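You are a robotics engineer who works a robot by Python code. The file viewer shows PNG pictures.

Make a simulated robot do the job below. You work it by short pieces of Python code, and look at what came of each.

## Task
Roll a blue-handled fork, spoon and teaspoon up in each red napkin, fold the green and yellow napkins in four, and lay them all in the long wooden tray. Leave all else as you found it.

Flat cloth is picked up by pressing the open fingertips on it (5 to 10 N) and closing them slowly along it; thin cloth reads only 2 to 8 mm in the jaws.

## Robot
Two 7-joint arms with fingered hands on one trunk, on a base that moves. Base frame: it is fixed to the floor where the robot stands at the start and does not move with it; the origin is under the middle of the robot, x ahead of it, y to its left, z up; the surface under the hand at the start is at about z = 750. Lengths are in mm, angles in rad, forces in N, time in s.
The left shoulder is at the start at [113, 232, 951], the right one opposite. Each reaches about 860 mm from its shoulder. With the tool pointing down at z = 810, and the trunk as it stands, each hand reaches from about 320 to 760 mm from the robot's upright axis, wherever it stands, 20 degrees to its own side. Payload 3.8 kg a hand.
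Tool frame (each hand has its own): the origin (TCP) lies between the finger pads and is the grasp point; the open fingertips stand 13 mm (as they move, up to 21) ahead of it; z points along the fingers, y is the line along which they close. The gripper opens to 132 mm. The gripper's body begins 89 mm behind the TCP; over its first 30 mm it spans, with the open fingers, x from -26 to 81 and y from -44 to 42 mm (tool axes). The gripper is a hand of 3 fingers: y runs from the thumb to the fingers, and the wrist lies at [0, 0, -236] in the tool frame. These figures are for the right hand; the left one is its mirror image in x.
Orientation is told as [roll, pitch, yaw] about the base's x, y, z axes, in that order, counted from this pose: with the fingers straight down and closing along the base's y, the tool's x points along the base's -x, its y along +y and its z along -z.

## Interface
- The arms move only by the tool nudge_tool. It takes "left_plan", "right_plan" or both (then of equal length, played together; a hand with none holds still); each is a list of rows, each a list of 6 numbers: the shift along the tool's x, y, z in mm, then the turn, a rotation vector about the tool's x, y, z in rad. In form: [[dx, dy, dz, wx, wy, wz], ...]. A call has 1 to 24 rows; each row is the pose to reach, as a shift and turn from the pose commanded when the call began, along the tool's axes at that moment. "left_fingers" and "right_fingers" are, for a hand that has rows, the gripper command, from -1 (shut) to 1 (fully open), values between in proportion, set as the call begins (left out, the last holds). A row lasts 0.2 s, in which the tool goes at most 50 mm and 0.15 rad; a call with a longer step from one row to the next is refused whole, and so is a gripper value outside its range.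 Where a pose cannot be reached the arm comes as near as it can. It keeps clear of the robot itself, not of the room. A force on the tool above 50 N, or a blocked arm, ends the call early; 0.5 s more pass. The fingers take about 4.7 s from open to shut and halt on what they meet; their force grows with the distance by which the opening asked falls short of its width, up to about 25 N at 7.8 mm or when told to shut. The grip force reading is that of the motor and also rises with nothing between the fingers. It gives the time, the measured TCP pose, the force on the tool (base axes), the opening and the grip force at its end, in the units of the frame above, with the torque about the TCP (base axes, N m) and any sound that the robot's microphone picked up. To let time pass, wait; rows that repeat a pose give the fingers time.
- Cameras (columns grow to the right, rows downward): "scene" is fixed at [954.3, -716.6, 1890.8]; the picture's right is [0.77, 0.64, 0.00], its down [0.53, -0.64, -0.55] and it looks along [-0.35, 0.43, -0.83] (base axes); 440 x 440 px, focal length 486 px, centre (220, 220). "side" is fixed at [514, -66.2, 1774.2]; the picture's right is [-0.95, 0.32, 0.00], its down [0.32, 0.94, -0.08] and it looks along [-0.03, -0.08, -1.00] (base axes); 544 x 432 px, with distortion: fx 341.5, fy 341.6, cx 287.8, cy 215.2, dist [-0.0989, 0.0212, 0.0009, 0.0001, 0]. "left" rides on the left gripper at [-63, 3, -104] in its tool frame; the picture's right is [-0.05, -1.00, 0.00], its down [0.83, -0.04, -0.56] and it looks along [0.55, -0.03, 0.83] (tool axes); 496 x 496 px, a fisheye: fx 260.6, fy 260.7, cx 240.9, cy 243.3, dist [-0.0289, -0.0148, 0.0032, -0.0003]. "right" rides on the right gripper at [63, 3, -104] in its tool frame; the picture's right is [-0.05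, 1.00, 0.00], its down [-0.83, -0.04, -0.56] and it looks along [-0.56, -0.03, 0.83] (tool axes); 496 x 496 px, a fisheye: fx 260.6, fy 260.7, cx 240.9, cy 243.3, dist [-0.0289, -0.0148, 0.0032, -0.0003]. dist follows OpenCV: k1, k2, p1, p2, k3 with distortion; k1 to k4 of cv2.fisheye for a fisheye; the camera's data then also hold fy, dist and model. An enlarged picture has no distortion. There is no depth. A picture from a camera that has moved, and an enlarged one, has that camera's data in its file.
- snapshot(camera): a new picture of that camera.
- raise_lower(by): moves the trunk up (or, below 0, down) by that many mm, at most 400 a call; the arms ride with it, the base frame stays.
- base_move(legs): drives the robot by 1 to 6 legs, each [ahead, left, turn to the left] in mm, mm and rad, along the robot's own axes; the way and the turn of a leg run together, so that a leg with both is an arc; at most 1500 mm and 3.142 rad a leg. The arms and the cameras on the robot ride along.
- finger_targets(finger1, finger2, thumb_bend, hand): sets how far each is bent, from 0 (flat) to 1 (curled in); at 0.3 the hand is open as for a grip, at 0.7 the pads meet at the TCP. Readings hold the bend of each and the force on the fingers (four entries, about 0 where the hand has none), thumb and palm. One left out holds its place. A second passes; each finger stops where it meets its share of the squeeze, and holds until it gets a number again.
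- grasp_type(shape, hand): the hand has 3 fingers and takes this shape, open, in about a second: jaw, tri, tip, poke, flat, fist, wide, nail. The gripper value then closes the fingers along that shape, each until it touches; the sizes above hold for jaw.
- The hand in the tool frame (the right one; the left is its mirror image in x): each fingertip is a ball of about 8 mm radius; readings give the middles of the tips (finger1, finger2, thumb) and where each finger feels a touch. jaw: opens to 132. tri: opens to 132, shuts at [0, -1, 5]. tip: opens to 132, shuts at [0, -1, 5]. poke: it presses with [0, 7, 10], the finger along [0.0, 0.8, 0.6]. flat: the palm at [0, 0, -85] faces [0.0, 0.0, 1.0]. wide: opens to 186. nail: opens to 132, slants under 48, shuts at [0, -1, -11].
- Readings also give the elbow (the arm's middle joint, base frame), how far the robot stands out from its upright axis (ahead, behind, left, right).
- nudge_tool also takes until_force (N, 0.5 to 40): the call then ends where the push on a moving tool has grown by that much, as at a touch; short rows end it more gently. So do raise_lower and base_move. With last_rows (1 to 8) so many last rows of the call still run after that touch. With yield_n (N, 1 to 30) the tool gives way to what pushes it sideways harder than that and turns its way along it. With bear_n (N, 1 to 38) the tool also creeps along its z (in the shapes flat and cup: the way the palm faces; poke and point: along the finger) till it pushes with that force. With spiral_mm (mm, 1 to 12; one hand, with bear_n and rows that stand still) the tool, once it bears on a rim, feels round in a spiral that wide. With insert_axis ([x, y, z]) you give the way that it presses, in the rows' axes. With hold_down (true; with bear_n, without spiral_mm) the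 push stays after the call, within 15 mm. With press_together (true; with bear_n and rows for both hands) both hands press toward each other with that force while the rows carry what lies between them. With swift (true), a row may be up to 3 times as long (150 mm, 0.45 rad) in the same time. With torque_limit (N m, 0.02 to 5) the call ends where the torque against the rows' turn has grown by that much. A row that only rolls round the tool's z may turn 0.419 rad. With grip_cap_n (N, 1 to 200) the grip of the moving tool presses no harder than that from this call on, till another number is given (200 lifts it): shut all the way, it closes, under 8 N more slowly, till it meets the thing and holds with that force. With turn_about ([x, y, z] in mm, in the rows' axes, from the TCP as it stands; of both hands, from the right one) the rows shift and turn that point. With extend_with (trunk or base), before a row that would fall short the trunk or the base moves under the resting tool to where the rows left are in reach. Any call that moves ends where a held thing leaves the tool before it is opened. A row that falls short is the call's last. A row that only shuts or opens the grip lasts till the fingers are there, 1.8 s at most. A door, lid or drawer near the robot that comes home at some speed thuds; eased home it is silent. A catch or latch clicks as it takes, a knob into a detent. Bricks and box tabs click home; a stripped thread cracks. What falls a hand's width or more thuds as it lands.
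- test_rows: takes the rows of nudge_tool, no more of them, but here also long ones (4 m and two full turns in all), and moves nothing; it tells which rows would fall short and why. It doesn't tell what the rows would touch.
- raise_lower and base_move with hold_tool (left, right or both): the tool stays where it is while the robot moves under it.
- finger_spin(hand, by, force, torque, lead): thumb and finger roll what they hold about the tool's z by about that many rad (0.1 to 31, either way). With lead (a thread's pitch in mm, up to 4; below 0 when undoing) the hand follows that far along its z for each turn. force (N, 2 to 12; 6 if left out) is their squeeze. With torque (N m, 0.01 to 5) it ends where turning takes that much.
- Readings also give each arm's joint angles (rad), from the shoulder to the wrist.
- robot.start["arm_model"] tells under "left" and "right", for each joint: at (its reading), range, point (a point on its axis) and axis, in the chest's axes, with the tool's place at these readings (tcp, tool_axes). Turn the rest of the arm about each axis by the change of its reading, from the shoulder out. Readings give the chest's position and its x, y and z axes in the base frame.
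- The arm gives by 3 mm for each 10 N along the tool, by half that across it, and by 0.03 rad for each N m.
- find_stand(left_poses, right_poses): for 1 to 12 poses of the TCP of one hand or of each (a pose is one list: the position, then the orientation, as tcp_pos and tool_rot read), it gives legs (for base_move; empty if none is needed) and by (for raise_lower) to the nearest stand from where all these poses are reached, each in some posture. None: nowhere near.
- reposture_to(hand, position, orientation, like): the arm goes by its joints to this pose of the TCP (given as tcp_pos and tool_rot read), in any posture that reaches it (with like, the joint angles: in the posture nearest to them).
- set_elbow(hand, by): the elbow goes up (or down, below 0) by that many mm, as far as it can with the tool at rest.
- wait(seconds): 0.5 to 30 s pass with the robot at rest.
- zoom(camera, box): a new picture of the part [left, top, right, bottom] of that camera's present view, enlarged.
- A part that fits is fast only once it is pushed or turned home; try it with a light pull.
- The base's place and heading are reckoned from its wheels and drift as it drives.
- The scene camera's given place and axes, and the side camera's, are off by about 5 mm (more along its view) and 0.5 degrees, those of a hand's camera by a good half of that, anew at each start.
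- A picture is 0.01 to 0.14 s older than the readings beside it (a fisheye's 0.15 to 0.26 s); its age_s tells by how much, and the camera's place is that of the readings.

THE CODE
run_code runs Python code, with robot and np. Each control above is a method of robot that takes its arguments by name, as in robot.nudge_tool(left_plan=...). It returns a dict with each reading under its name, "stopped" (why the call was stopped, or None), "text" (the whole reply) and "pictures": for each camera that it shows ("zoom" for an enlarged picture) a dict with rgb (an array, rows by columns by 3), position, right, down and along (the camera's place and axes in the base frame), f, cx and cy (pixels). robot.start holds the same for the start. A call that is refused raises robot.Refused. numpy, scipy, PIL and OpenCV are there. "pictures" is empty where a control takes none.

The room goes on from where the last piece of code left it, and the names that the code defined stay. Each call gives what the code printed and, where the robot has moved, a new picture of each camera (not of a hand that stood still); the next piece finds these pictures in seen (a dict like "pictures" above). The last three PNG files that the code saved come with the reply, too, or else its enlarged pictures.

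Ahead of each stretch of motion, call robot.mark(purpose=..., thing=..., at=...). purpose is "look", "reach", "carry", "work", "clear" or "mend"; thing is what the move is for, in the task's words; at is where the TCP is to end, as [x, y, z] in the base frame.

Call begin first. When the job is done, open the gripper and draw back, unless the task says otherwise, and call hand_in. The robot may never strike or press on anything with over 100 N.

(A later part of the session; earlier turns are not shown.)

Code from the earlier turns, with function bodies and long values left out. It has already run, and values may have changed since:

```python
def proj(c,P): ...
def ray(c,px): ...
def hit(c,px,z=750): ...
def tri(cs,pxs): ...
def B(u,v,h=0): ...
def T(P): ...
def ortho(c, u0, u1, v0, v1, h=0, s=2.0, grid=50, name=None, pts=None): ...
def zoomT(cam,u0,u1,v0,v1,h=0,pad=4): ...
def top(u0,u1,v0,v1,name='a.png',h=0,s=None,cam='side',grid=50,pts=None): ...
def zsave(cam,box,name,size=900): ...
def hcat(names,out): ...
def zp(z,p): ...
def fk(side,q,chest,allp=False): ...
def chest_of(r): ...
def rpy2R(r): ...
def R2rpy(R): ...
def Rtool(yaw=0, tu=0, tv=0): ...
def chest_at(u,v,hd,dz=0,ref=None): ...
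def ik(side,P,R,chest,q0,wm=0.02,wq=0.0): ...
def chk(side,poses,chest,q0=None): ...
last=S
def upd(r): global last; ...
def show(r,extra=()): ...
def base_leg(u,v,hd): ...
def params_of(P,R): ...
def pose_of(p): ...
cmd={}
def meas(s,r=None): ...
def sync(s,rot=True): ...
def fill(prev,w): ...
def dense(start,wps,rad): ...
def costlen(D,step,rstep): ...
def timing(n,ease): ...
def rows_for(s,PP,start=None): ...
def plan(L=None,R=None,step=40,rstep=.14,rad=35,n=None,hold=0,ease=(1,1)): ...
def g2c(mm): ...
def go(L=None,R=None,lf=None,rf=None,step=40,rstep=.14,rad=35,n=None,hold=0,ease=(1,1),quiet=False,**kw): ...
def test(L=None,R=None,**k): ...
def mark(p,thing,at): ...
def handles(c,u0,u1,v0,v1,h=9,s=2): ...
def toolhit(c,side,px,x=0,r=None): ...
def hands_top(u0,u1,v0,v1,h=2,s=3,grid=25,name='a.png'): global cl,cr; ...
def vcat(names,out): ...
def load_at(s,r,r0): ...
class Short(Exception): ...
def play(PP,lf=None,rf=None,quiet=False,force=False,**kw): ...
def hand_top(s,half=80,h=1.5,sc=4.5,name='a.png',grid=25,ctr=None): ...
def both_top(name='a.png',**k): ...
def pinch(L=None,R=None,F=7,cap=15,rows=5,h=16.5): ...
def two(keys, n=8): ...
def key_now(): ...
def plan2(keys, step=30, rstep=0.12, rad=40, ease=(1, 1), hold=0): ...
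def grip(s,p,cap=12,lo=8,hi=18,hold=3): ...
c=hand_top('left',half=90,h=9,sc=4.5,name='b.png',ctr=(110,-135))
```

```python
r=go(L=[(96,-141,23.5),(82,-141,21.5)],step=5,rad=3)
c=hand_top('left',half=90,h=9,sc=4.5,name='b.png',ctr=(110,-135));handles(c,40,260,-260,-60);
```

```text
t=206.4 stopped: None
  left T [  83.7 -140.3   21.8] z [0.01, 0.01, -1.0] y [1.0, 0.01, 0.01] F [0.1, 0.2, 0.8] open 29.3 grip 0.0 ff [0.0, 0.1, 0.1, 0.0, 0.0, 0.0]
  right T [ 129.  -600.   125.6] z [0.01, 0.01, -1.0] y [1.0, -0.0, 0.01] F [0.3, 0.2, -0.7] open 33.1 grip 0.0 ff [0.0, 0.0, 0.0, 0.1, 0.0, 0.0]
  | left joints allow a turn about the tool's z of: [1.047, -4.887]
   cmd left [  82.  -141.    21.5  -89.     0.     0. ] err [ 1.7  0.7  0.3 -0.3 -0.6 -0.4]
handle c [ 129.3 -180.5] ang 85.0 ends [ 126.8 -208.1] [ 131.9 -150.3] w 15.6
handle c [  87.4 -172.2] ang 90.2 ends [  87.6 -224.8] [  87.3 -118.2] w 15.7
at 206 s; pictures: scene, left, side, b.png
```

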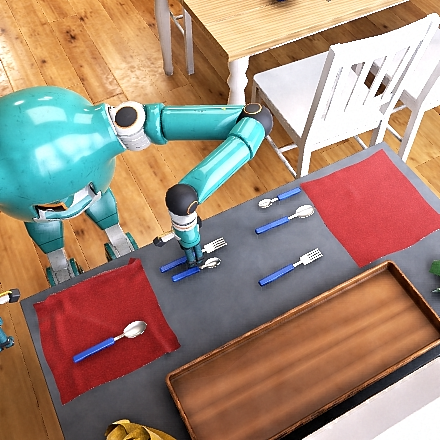

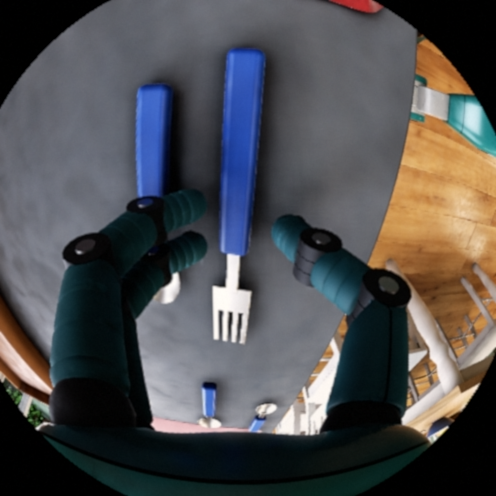

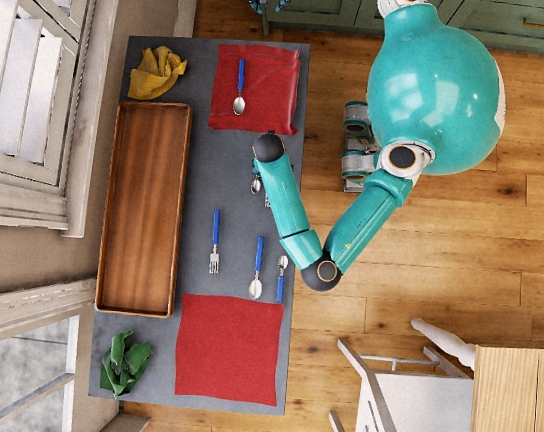

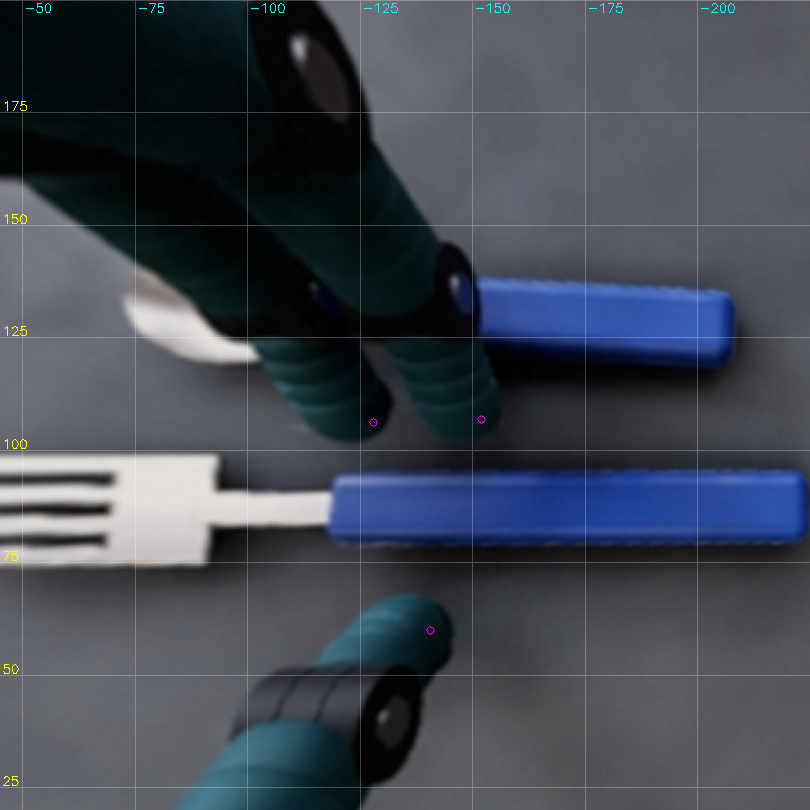

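```python
grip('left',(86,-145,13,-90,-1))
mark('carry','blue-handled fork',(190,-421,24))
r=go(L=[(86,-145,55),(189,-421,55,-90,-8),(189,-421,27,-90,-12)],step=38,rad=25)
c=hand_top('left',half=100,h=11,sc=4.5,name='b.png',ctr=(200,-410))
```

```text
left grip at [  87.  -144.6   14.1  -90.2   -1.4   -0.4] open 12.0 F [-0.9, 0.2, 2.5] [5.2, 5.9, 0.0, 0.0, 13.1, 0.0]
t=211.7 stopped: None
  left T [ 189.7 -421.9   26.4] z [0.21, 0.0, -0.98] y [0.98, -0.01, 0.21] F [-0.1, 0.2, 0.6] open 12.0 grip 12.2 ff [5.2, 5.9, 0.0, 0.0, 11.2, 0.0]
  right T [ 128.9 -599.9  125.7] z [0.01, 0.01, -1.0] y [1.0, -0.0, 0.01] F [0.1, -0.3, -1.0] open 33.1 grip 0.0 ff [0.0, 0.1, 0.0, 0.0, 0.0, 0.0]
  | left joints allow a turn about the tool's z of: [1.222, -4.712]
   cmd left [ 189. -421.   27.  -90.  -12.    0.] err [ 0.7 -0.9 -0.6 -0.4 -0.4 -0.2]
at 212 s; pictures: scene, left, side, b.png
```

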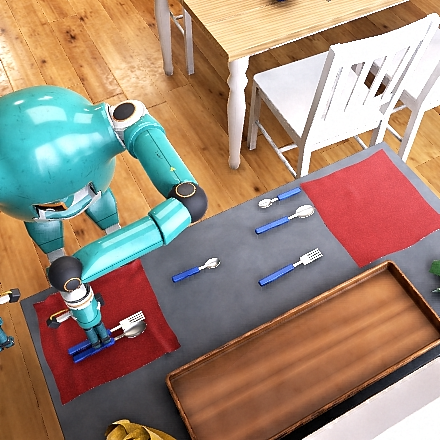

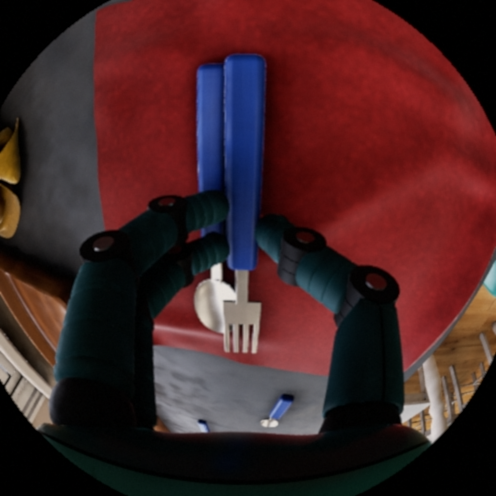

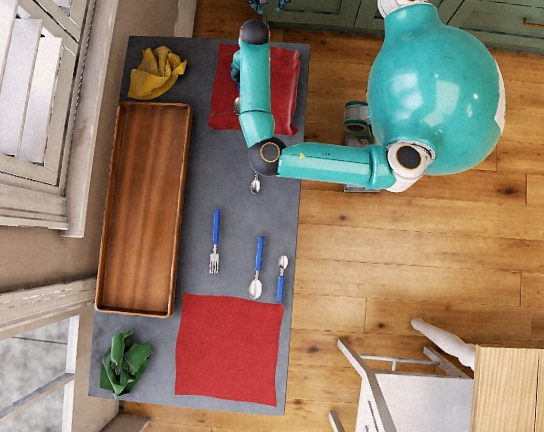

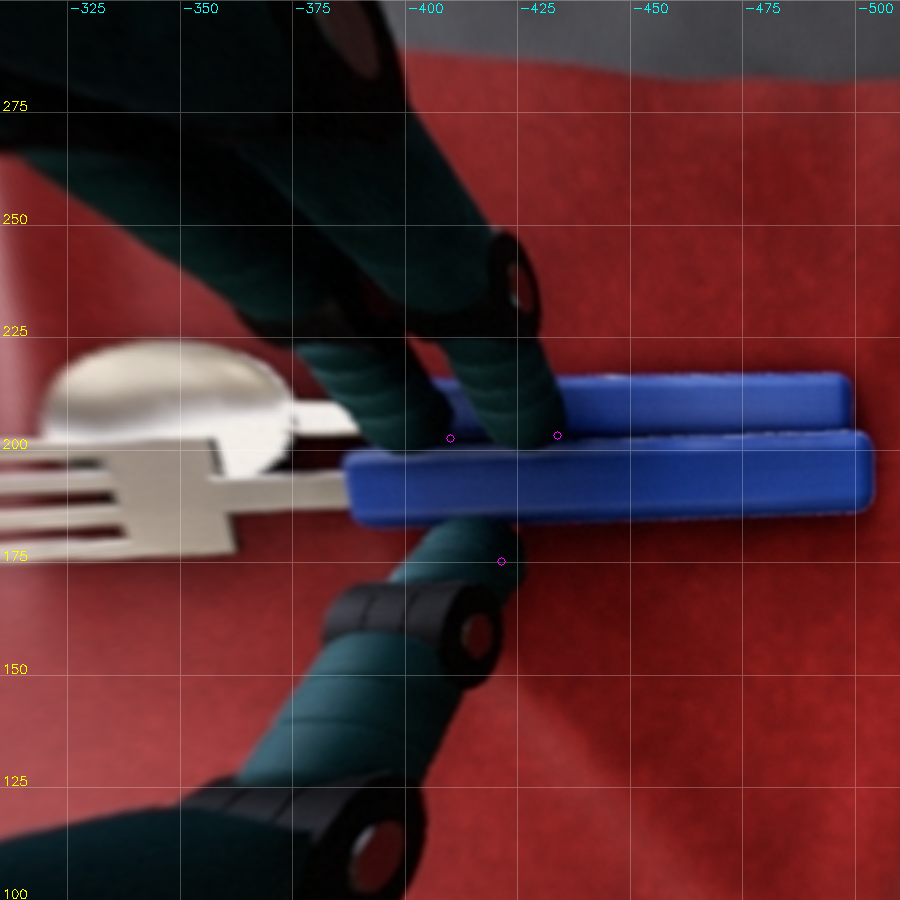

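```python
go(L=[(189.5,-421,24,-92,-12)],n=2,quiet=True)
go(L=[cmd['left']],lf=23,hold=1,quiet=True)
mark('reach','blue-handled teaspoon',(130,-156,14))
r=go(L=[(186,-421,62,-92,-8),(129,-156,65,-93,-1),(129,-156,36)],lf=32,step=40,rad=25)
c=hand_top('left',half=70,h=9,sc=4.5,name='b.png');handles(c,40,200,-230,-60);top(140,260,-560,-260,'a.png',cam='scene',grid=25,h=9,s=3);
```

```text
t=216.2 stopped: None
  left T [ 130.2 -155.6   36.7] z [0.03, 0.0, -1.0] y [1.0, -0.06, 0.03] F [0.0, 0.2, 0.8] open 30.0 grip 0.0 ff [0.1, 0.0, 0.0, 0.0, 0.1, 0.0]
  right T [ 129.  -600.1  125.7] z [0.01, 0.01, -1.0] y [1.0, -0.0, 0.01] F [0.2, 0.4, -1.0] open 33.1 grip 0.2 ff [0.1, 0.0, 0.0, 0.0, 0.0, 0.0]
  | left joints allow a turn about the tool's z of: [0.873, -5.061]
   cmd left [ 129. -156.   36.  -93.   -1.    0.] err [ 1.2  0.4  0.7 -0.2 -0.5 -0.2]
handle c [ 131.3 -171.3] ang 87.1 ends [ 129.4 -208.4] [ 133.2 -133.5] w 16.0
at 216 s; pictures: scene, left, side, b.png, a.png
```

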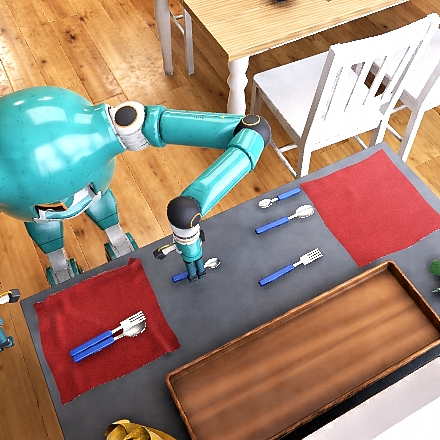

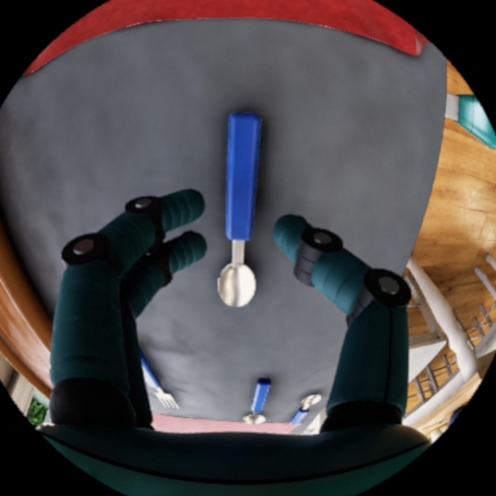

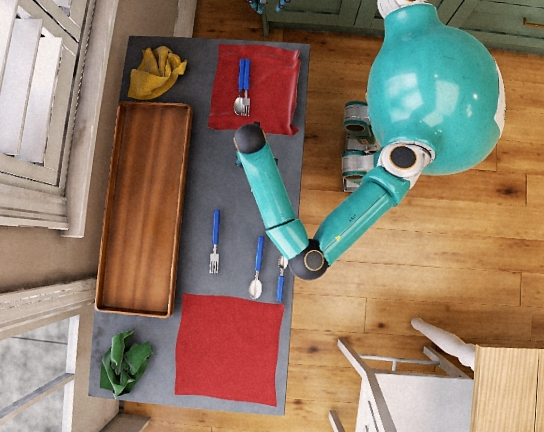

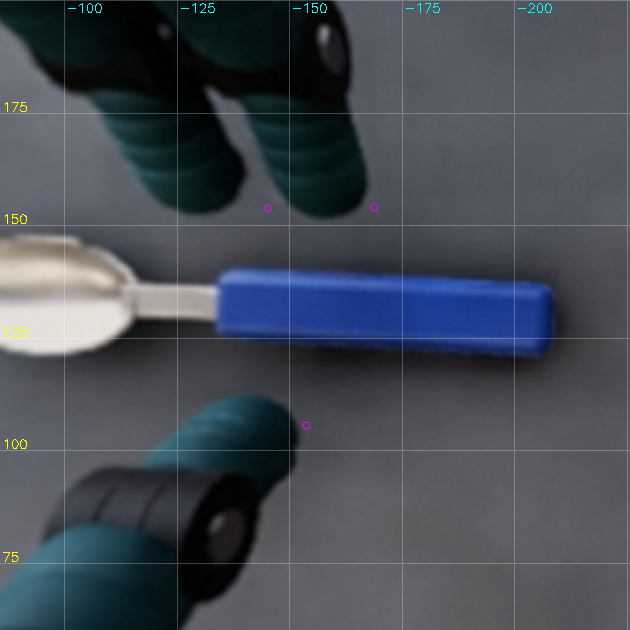

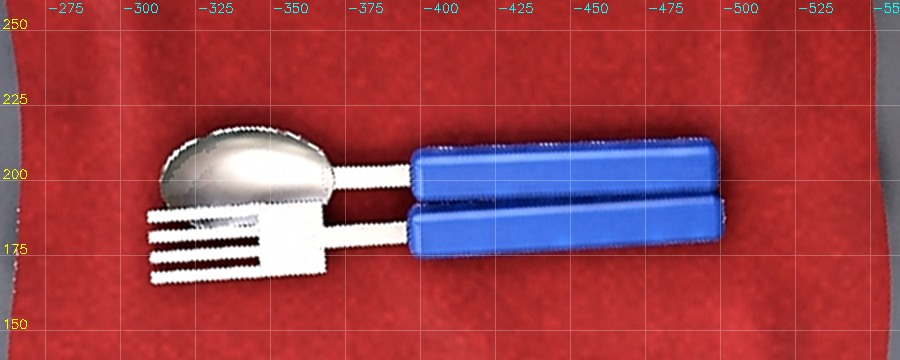

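```python
grip('left',(131,-157,13,-93,-1))
mark('carry','blue-handled teaspoon',(199,-430,26))
r=go(L=[(131,-157,58),(198.5,-430,60,-88,-1),(198.5,-430,27.5)],step=38,rad=25)
c=hand_top('left',half=100,h=16,sc=4.5,name='b.png',ctr=(200,-410))
```

```text
left grip at [ 132.8 -156.7   14.2  -93.2   -1.4   -0.2] open 11.0 F [-0.8, 0.3, 3.0] [5.1, 6.2, 0.0, 0.0, 13.4, 0.0]
t=221.9 stopped: None
  left T [ 199.3 -430.6   27.3] z [0.03, 0.01, -1.0] y [1.0, 0.03, 0.03] F [0.0, 0.6, 1.3] open 11.0 grip 11.8 ff [5.4, 6.3, 0.0, 0.0, 11.8, 0.0]
  right T [ 128.9 -600.   125.8] z [0.01, 0.01, -1.0] y [1.0, -0.0, 0.01] F [0.3, -0.2, -0.9] open 33.1 grip 0.2 ff [0.0, 0.0, 0.1, 0.0, 0.0, 0.0]
  | left joints allow a turn about the tool's z of: [1.047, -4.887]
   cmd left [ 198.5 -430.    27.5  -88.    -1.     0. ] err [ 0.8 -0.6 -0.2 -0.3 -0.6 -0.4]
at 222 s; pictures: scene, left, side, b.png
```

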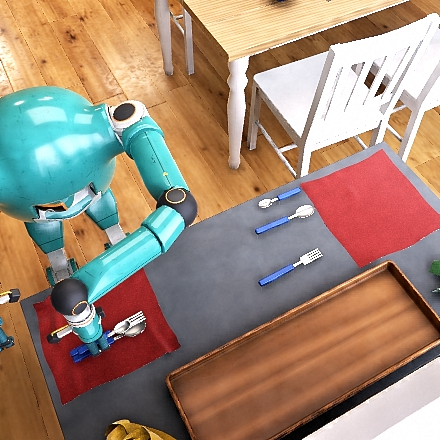

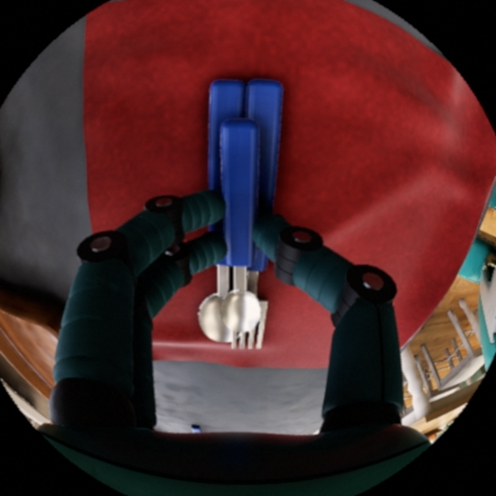

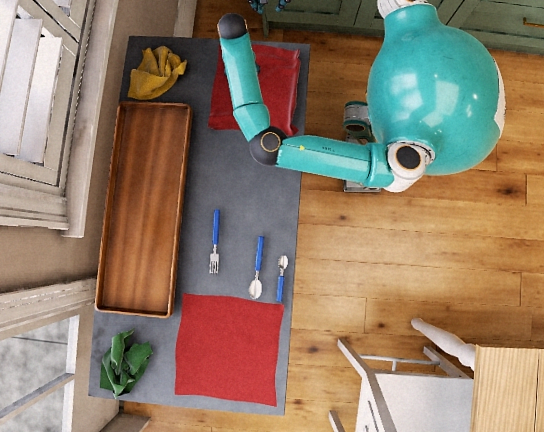

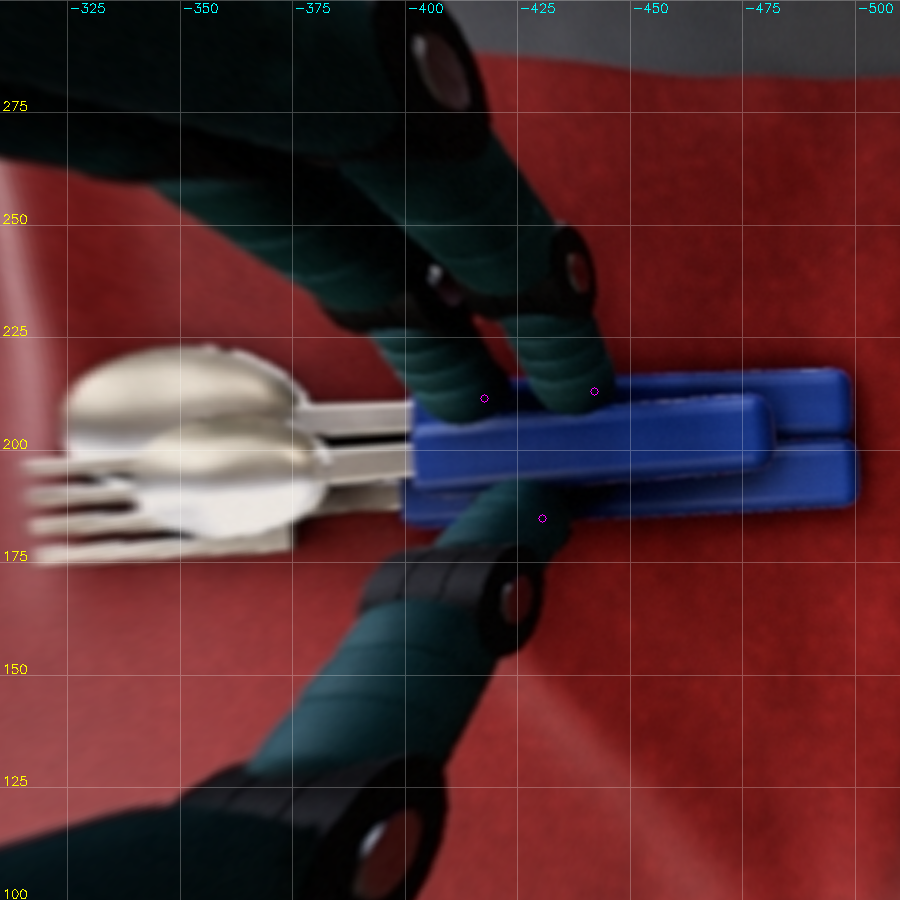

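```python
mark('clear','blue-handled teaspoon',(199,-430,65))
go(L=[cmd['left']],lf=26,hold=2,quiet=True)
mark('reach','far corners of the right red napkin',(268,-405,15))
r=go(L=[(198.5,-430,70),(269,-287,70,-90,-1),(269,-287,40)],R=[(220,-590,120),(266,-524,75,-90,-1),(266,-524,42)],lf=26,rf=26,step=30,rad=25)
both_top(half=70)
```

```text
t=225.7 stopped: None
  left T [ 270.7 -287.    41.1] z [0.03, 0.0, -1.0] y [1.0, 0.0, 0.03] F [0.0, 0.3, 0.8] open 24.5 grip 0.0 ff [0.0, 0.1, 0.0, 0.0, 0.0, 0.1]
  right T [ 266.6 -524.2   39.5] z [0.02, 0.0, -1.0] y [1.0, -0.0, 0.02] F [0.4, -0.1, -0.8] open 26.9 grip 0.1 ff [0.1, 0.0, 0.0, 0.0, 0.1, 0.1]
  | left joints allow a turn about the tool's z of: [0.698, -5.236]
  | right joints allow a turn about the tool's z of: [2.094, -3.84]
   cmd left [ 269. -287.   40.  -90.   -1.    0.] err [ 1.7 -0.   1.1  0.1 -0.6 -0.2]
   cmd right [ 266. -524.   42.  -90.   -1.    0.] err [ 0.6 -0.2 -2.5 -0.3 -0.2 -0.3]
at 226 s; pictures: scene, right, left, side, a.png
```

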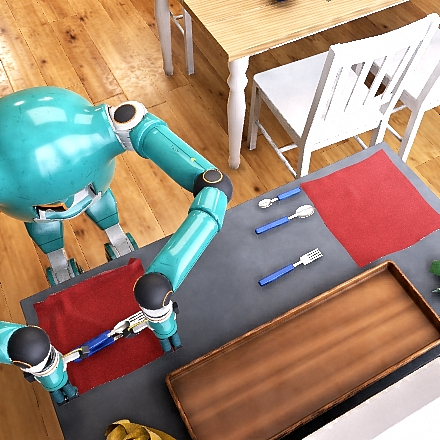

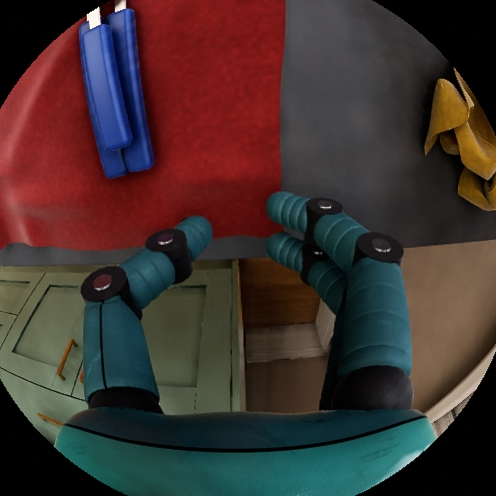

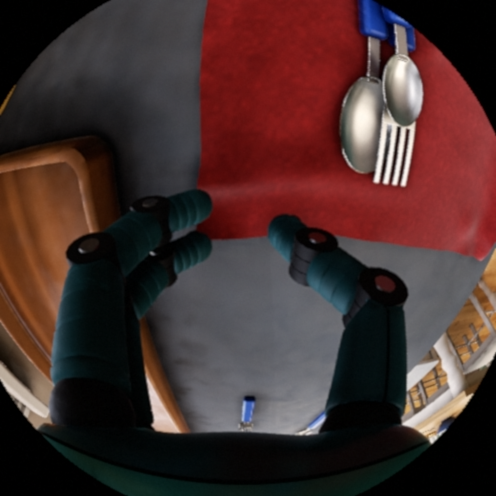

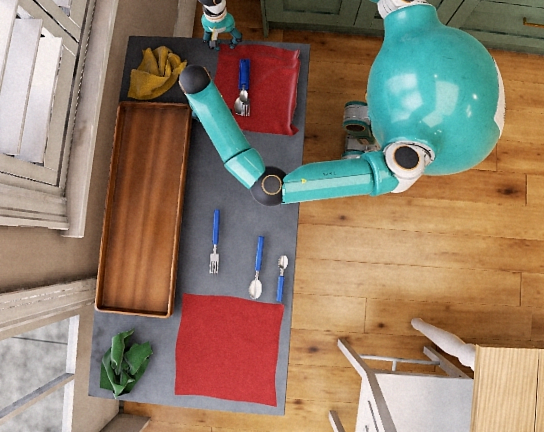

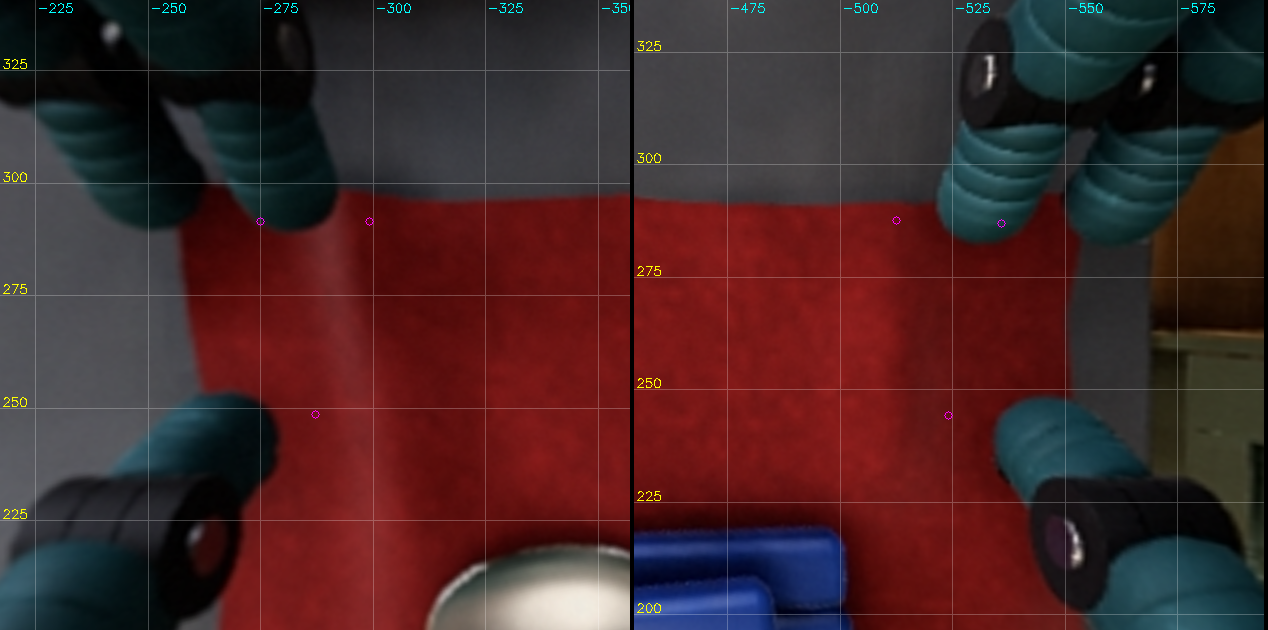

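```python
def pinch(L=None,R=None,F=7,cap=15,h=16.5,dL=(0,0),dR=(0,0),n=5):
    r0=last
    go(L=None if L is None else [(L[0],L[1],h+10)+tuple(L[2:]),(L[0],L[1],h)],R=None if R is None else [(R[0],R[1],h+10)+tuple(R[2:]),(R[0],R[1],h)],step=11,rad=8,quiet=True)
    W=lambda a=(0,0),b=(0,0): dict(L=None if L is None else [cmd['left']+[a[0],a[1],0,0,0,0]],R=None if R is None else [cmd['right']+[b[0],b[1],0,0,0,0]])
    r=go(**W(),hold=3,bear_n=F,quiet=True)
    for s,x in(('left',L),('right',R)):
        if x is not None: load_at(s,r,r0)
    r=go(**W(dL,dR),n=n,ease=(0,0),hold=1,bear_n=F,lf=None if L is None else 0,rf=None if R is None else 0,grip_cap_n=cap,quiet=True)
    for s,x in(('left',L),('right',R)):
        if x is not None: print(s,meas(s),r[s+'_fingertips'],r[s+'_grasp_force'])
    return r
mark('work','far corners of the right red napkin',(256,-405,14))
pinch(L=(267.5,-287,-90,0),R=(263,-524,-90,0),dL=(-10,0),dR=(-10,0),h=17.5)
r=go(L=[(250,-287,42,-90,-8)],R=[(246,-523,44,-90,-8)],step=10)
top(100,330,-580,-230,'c.png',cam='scene',grid=25);
```

```text
left dF [-0.8  1.   6.4] dM [0.026, 0.119, -0.02] load centre du,dv -17 2
right dF [ 0.9 -0.9  7. ] dM [-0.112, -0.122, 0.01] load centre du,dv 16 -14
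left [ 259.1 -287.8   15.6  -90.4   -0.6   -0.2] [[-11.9, 5.2, 6.1], [12.3, 7.4, 6.8], [-0.1, -8.4, 5.1]] 0.7
right [ 254.  -523.5   15.7  -90.3   -0.8   -0.4] [[11.4, 6.9, 6.8], [-11.8, 6.0, 6.7], [-0.5, -8.7, 5.6]] 3.0
t=231.4 stopped: None
  left T [ 249.6 -286.8   40.3] z [0.15, 0.0, -0.99] y [0.99, -0.01, 0.15] F [-0.8, -1.1, 0.6] open 0.0 grip 14.9 ff [0.0, 0.0, 0.0, 0.0, 0.0, 0.1]
  right T [ 245.2 -523.6   41.2] z [0.15, 0.01, -0.99] y [0.99, -0.01, 0.15] F [1.2, 1.2, -1.3] open 0.0 grip 15.2 ff [0.0, 0.1, 0.0, 0.0, 0.0, 0.0]
  | left joints allow a turn about the tool's z of: [0.873, -4.887]
  | right joints allow a turn about the tool's z of: [1.92, -4.014]
   cmd left [ 250. -287.   42.  -90.   -8.    0.] err [-0.4  0.2 -1.7 -0.4 -0.6 -0.1]
   cmd right [ 246. -523.   44.  -90.   -8.    0.] err [-0.8 -0.6 -2.8 -0.4 -0.5 -0.5]
at 231 s; pictures: scene, right, left, side, c.png
```

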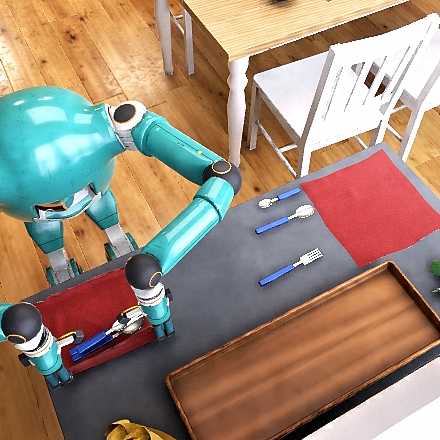

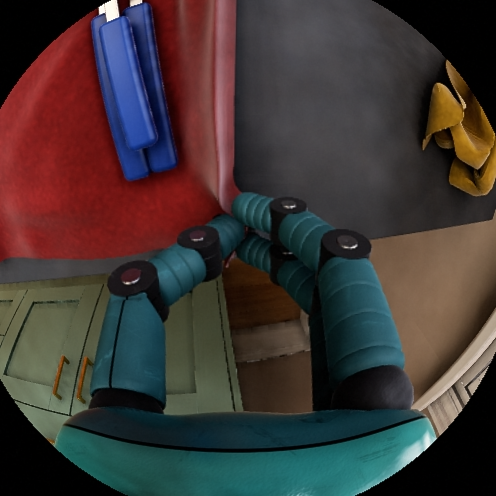

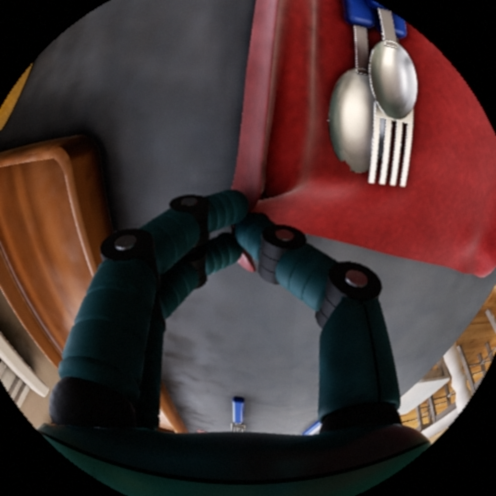

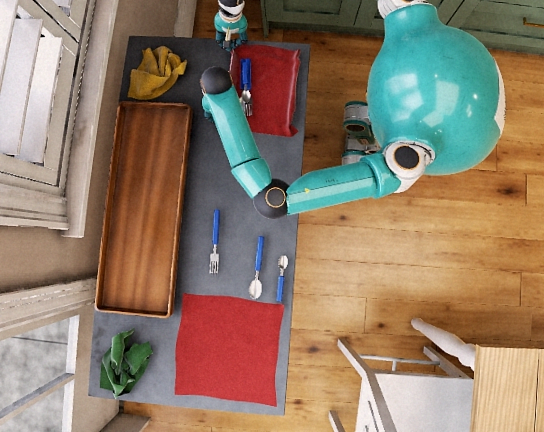

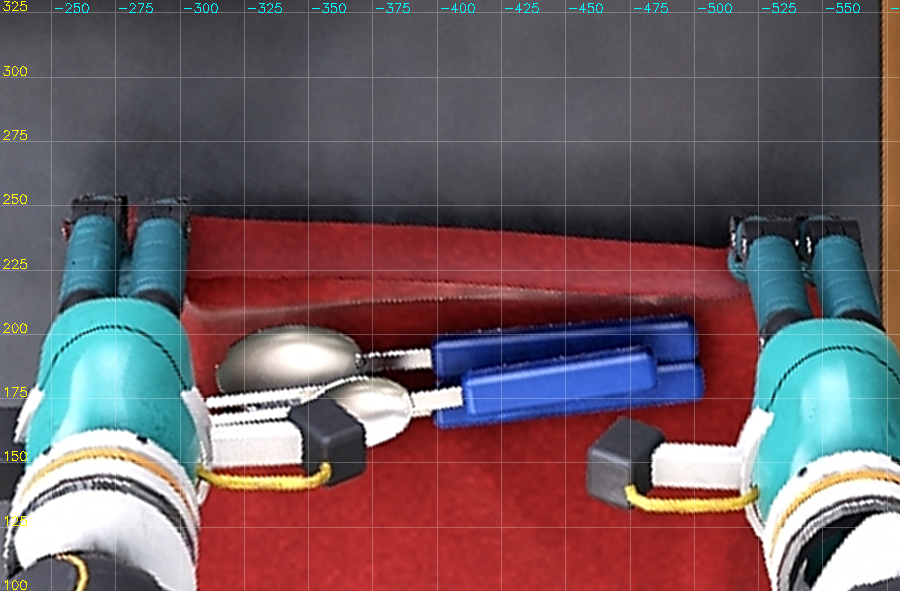

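```python
mark('work','right red napkin: turn the flap over the cutlery',(178,-405,35))
r=go(L=[(222,-287.5,57,-90,-25),(192,-287.5,52,-90,-48),(174,-287.5,36,-90,-62)],R=[(224,-522,59,-90,-25),(198,-522,54,-90,-48),(184,-522,38,-90,-62)],step=12,rad=20);print(r['left_joint angles'],r['right_joint angles'])
top(100,330,-580,-230,'c.png',cam='scene',grid=25);zsave('scene',[30,280,190,390],'b.png',1000)
```

```text
Traceback (most recent call last):
  File "code75", line 3, in <module>
    r=go(L=[(222,-287.5,57,-90,-25),(192,-287.5,52,-90,-48),(174,-287.5,36,-90,-62)],R=[(224,-522,59,-90,-25),(198,-522,54,-90,-48),(184,-522,38,-90,-62)],step=12,rad=20);print(r['left_joint angles'],r['right_joint angles'])
  File "code9", line 79, in go
    return play(plan(L,R,step,rstep,rad,n,hold,ease),lf,rf,quiet,**kw)
  File "code58", line 8, in play
    if 'every row is in reach' not in t: raise Short(t)
                                         ^^^^^^^^^^^^^^
Short: right hand would fall short: row 8, 9 (row 8: joint 4 at its end (1 is at the shoulder); short by 9.0 mm and 0.105 rad; another posture of the arm reaches the last pose; with extend_with the robot looks for a place from which the rows are in reach)
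left fingertips at the last pose, as now bent (base frame): [[517.0, -466.0, 784.0], [526.0, -444.0, 785.0], [516.0, -452.0, 775.0]]
right fingertips at the last pose, as now bent (base frame): [[445.0, -665.0, 787.0], [436.0, -687.0, 786.0], [435.0, -674.0, 777.0]]
at 231 s; pictures: scene, side
```

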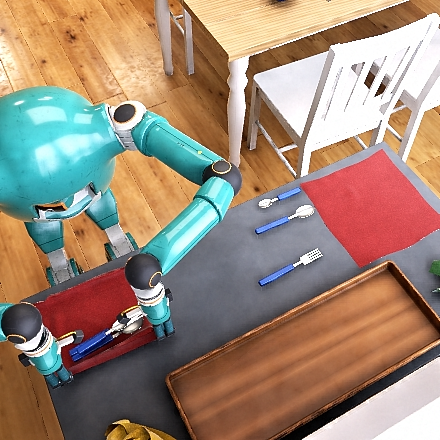

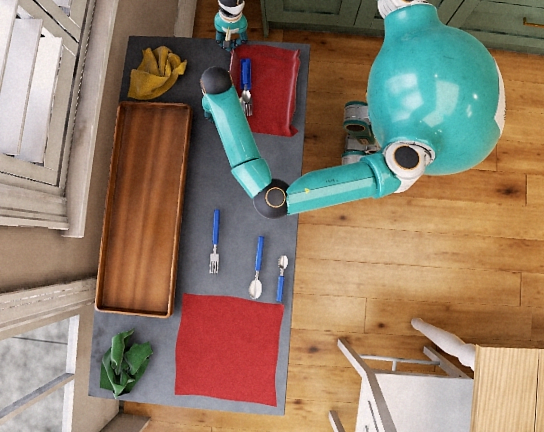

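```python
for tu,tv in((-60,10),(-56,8),(-52,0),(-50,5)):
    print(tu,tv);test(L=[(222,-287.5,57,-90,-25),(192,-287.5,52,-90,tu*.78),(174,-287.5,36,-90,tu)],R=[(224,-522,59,-90,-25),(198,-522,54,-90,tu*.78,tv*.8),(184,-522,38,-90,tu,tv)],step=12,rad=20)
```

```text
-60 10
N 9 every row is in reach
left fingertips at the last pose, as now bent (base frame): [[517.0, -466.0, 784.0], [526.0, -444.0, 785.0], [515.0, -452.0, 775.0]]
right fingertips at the last pose, as now bent (base frame): [[446.0, -667.0, 785.0], [434.0, -687.0, 787.0], [434.0, -674.0, 777.0]]
-56 8
N 9 every row is in reach
left fingertips at the last pose, as now bent (base frame): [[517.0, -466.0, 783.0], [526.0, -444.0, 785.0], [515.0, -452.0, 775.0]]
right fingertips at the last pose, as now bent (base frame): [[446.0, -666.0, 785.0], [434.0, -687.0, 787.0], [434.0, -674.0, 777.0]]
-52 0
N 9 every row is in reach
left fingertips at the last pose, as now bent (base frame): [[517.0, -466.0, 783.0], [527.0, -444.0, 784.0], [514.0, -452.0, 775.0]]
right fingertips at the last pose, as now bent (base frame): [[445.0, -665.0, 785.0], [436.0, -687.0, 785.0], [434.0, -673.0, 777.0]]
-50 5
N 9 every row is in reach
left fingertips at the last pose, as now bent (base frame): [[517.0, -466.0, 782.0], [527.0, -444.0, 784.0], [514.0, -452.0, 775.0]]
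right fingertips at the last pose, as now bent (base frame): [[446.0, -666.0, 785.0], [435.0, -687.0, 786.0], [433.0, -673.0, 777.0]]
at 231 s; pictures: scene, side
```

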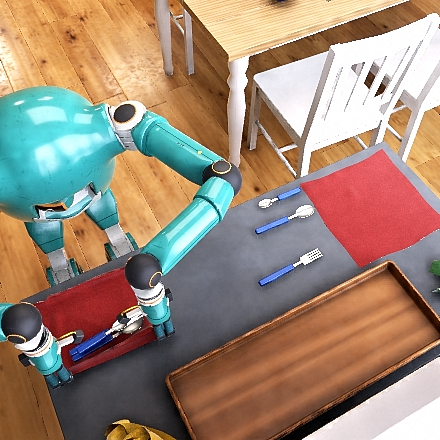

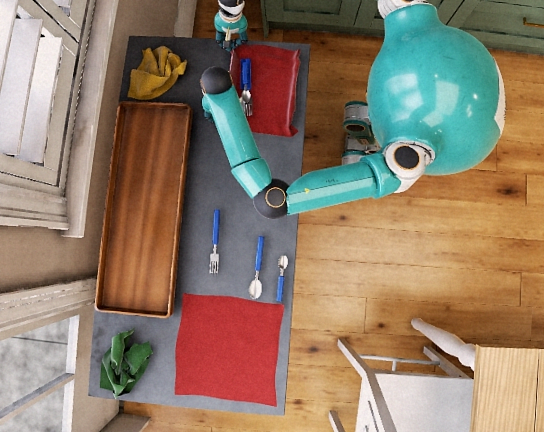

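```python
r=go(L=[(222,-287.5,57,-90,-25),(192,-287.5,52,-90,-47),(174,-287.5,36,-90,-60)],R=[(224,-522,59,-90,-25),(198,-522,54,-90,-47,8),(184,-521,38,-90,-60,10)],step=12,rad=20,rstep=.11);print(r['left_joint angles'],r['right_joint angles'])
top(100,330,-580,-230,'c.png',cam='scene',grid=25);zsave('scene',[30,280,190,390],'b.png',1000)
```

```text
t=233.9 stopped: None
  left T [ 173.3 -287.4   33.3] z [0.87, -0.0, -0.49] y [0.49, -0.01, 0.87] F [0.5, -1.8, 2.5] open 0.0 grip 15.1 ff [0.1, 0.1, 0.0, 0.1, 0.1, 0.0]
  right T [ 183.7 -520.9   34.6] z [0.86, -0.17, -0.49] y [0.49, -0.01, 0.87] F [0.8, 0.9, -0.2] open 0.0 grip 14.8 ff [0.0, 0.0, 0.1, 0.0, 0.1, 0.0]
  | left joints allow a turn about the tool's z of: [2.443, -4.538]
  | right joints allow a turn about the tool's z of: [1.222, -5.585]
   cmd left [ 174.  -287.5   36.   -90.   -60.     0. ] err [-0.7  0.1 -2.7 -0.4 -0.6  0.2]
   cmd right [ 184. -521.   38.  -90.  -60.   10.] err [-0.3  0.1 -3.4 -0.7 -0.4 -0. ]
[2.15, 0.97, -1.567, 2.492, -2.662, 1.82, -1.171] [2.182, 1.086, -1.63, 2.506, 0.541, -1.885, 2.005]
at 234 s; pictures: scene, right, left, side, c.png, b.png
```

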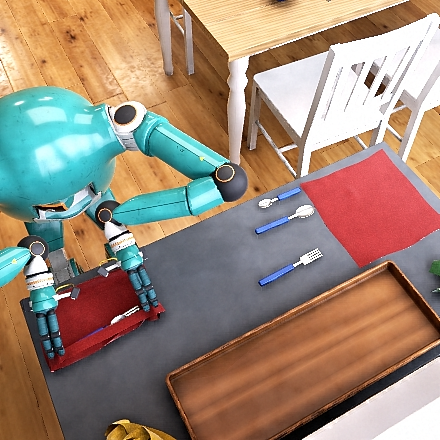

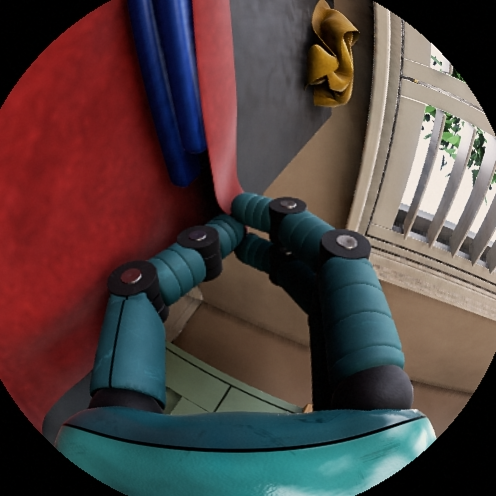

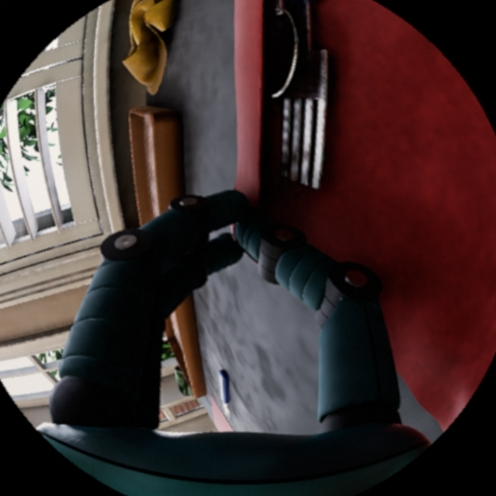

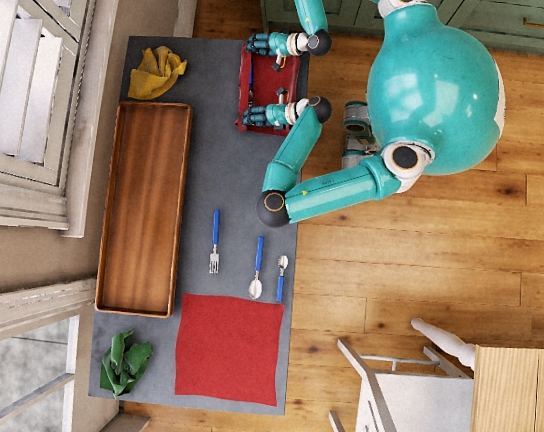

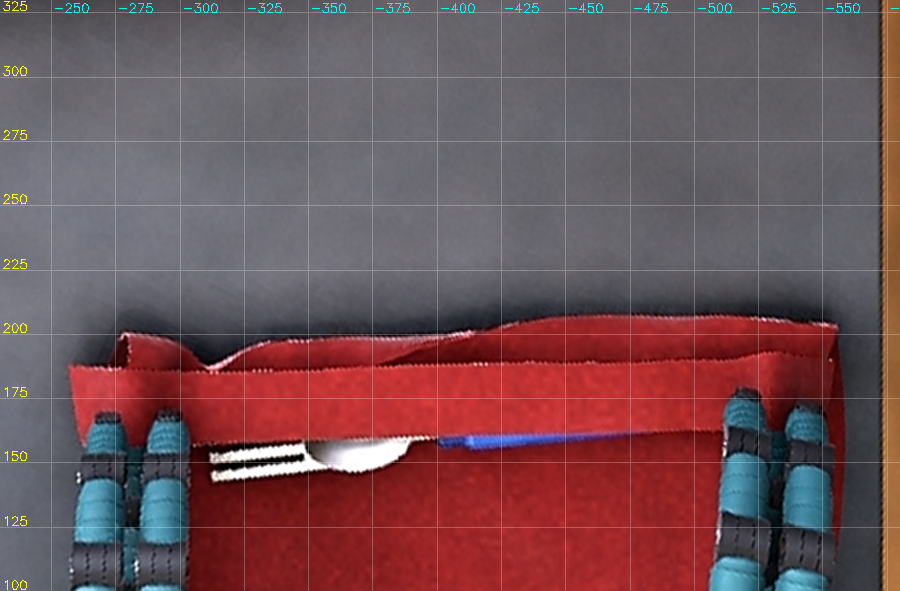

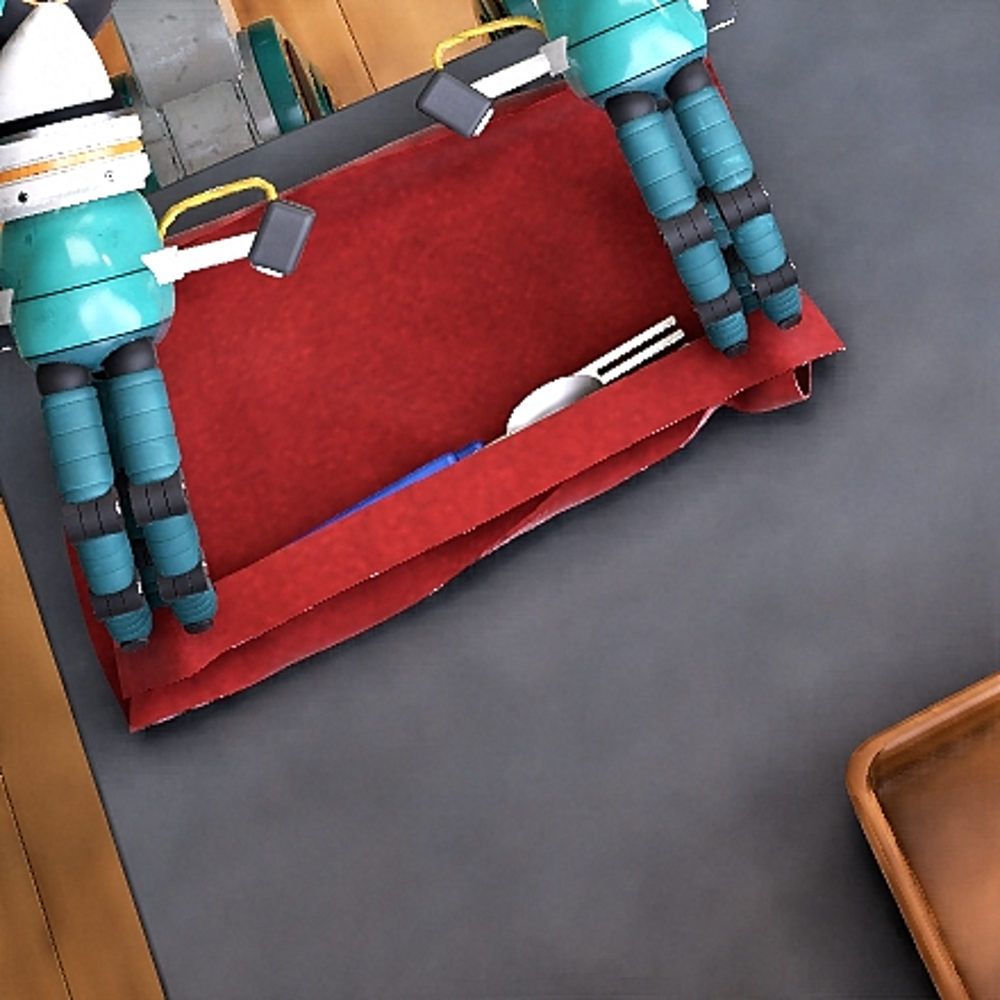

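```python
mark('clear','right red napkin',(160,-405,70))
go(L=[cmd['left']+[0,0,1,0,0,0]],R=[cmd['right']+[0,0,1,0,0,0]],lf=20,rf=20,hold=3,quiet=True)
mark('reach','near corners of the right red napkin',(40,-400,15))
r=go(L=[(160,-287,46,-90,-50),(120,-287,75,-90,-20),(42,-287,65,-90,0),(42,-287,45)],R=[(170,-520,48,-90,-50,8),(125,-516,77,-90,-20,3),(42,-513,67,-90,0,0),(42,-513,47)],step=22,rad=20,lf=24,rf=24)
top(-20,260,-580,-230,'c.png',cam='scene',grid=25);both_top(half=70,h=5)
```

```text
t=237.8 stopped: None
  left T [  41.4 -286.5   40.9] z [0.0, 0.0, -1.0] y [1.0, 0.0, 0.0] F [0.0, 0.1, 0.9] open 24.2 grip 0.1 ff [0.0, 0.0, 0.0, 0.1, 0.0, 0.0]
  right T [  40.7 -512.4   42. ] z [0.01, 0.01, -1.0] y [1.0, -0.0, 0.01] F [0.3, 0.2, -0.7] open 23.0 grip 0.0 ff [0.1, 0.0, 0.0, 0.1, 0.0, 0.0]
  | left joints allow a turn about the tool's z of: [1.571, -4.538]
  | right joints allow a turn about the tool's z of: [1.571, -4.538]
   cmd left [  42. -287.   45.  -90.    0.    0.] err [-0.6  0.5 -4.1  0.  -0.3 -0.2]
   cmd right [  42. -513.   47.  -90.    0.    0.] err [-1.3  0.6 -5.  -0.2 -0.5 -0.5]
at 238 s; pictures: scene, right, left, side, c.png, a.png
```

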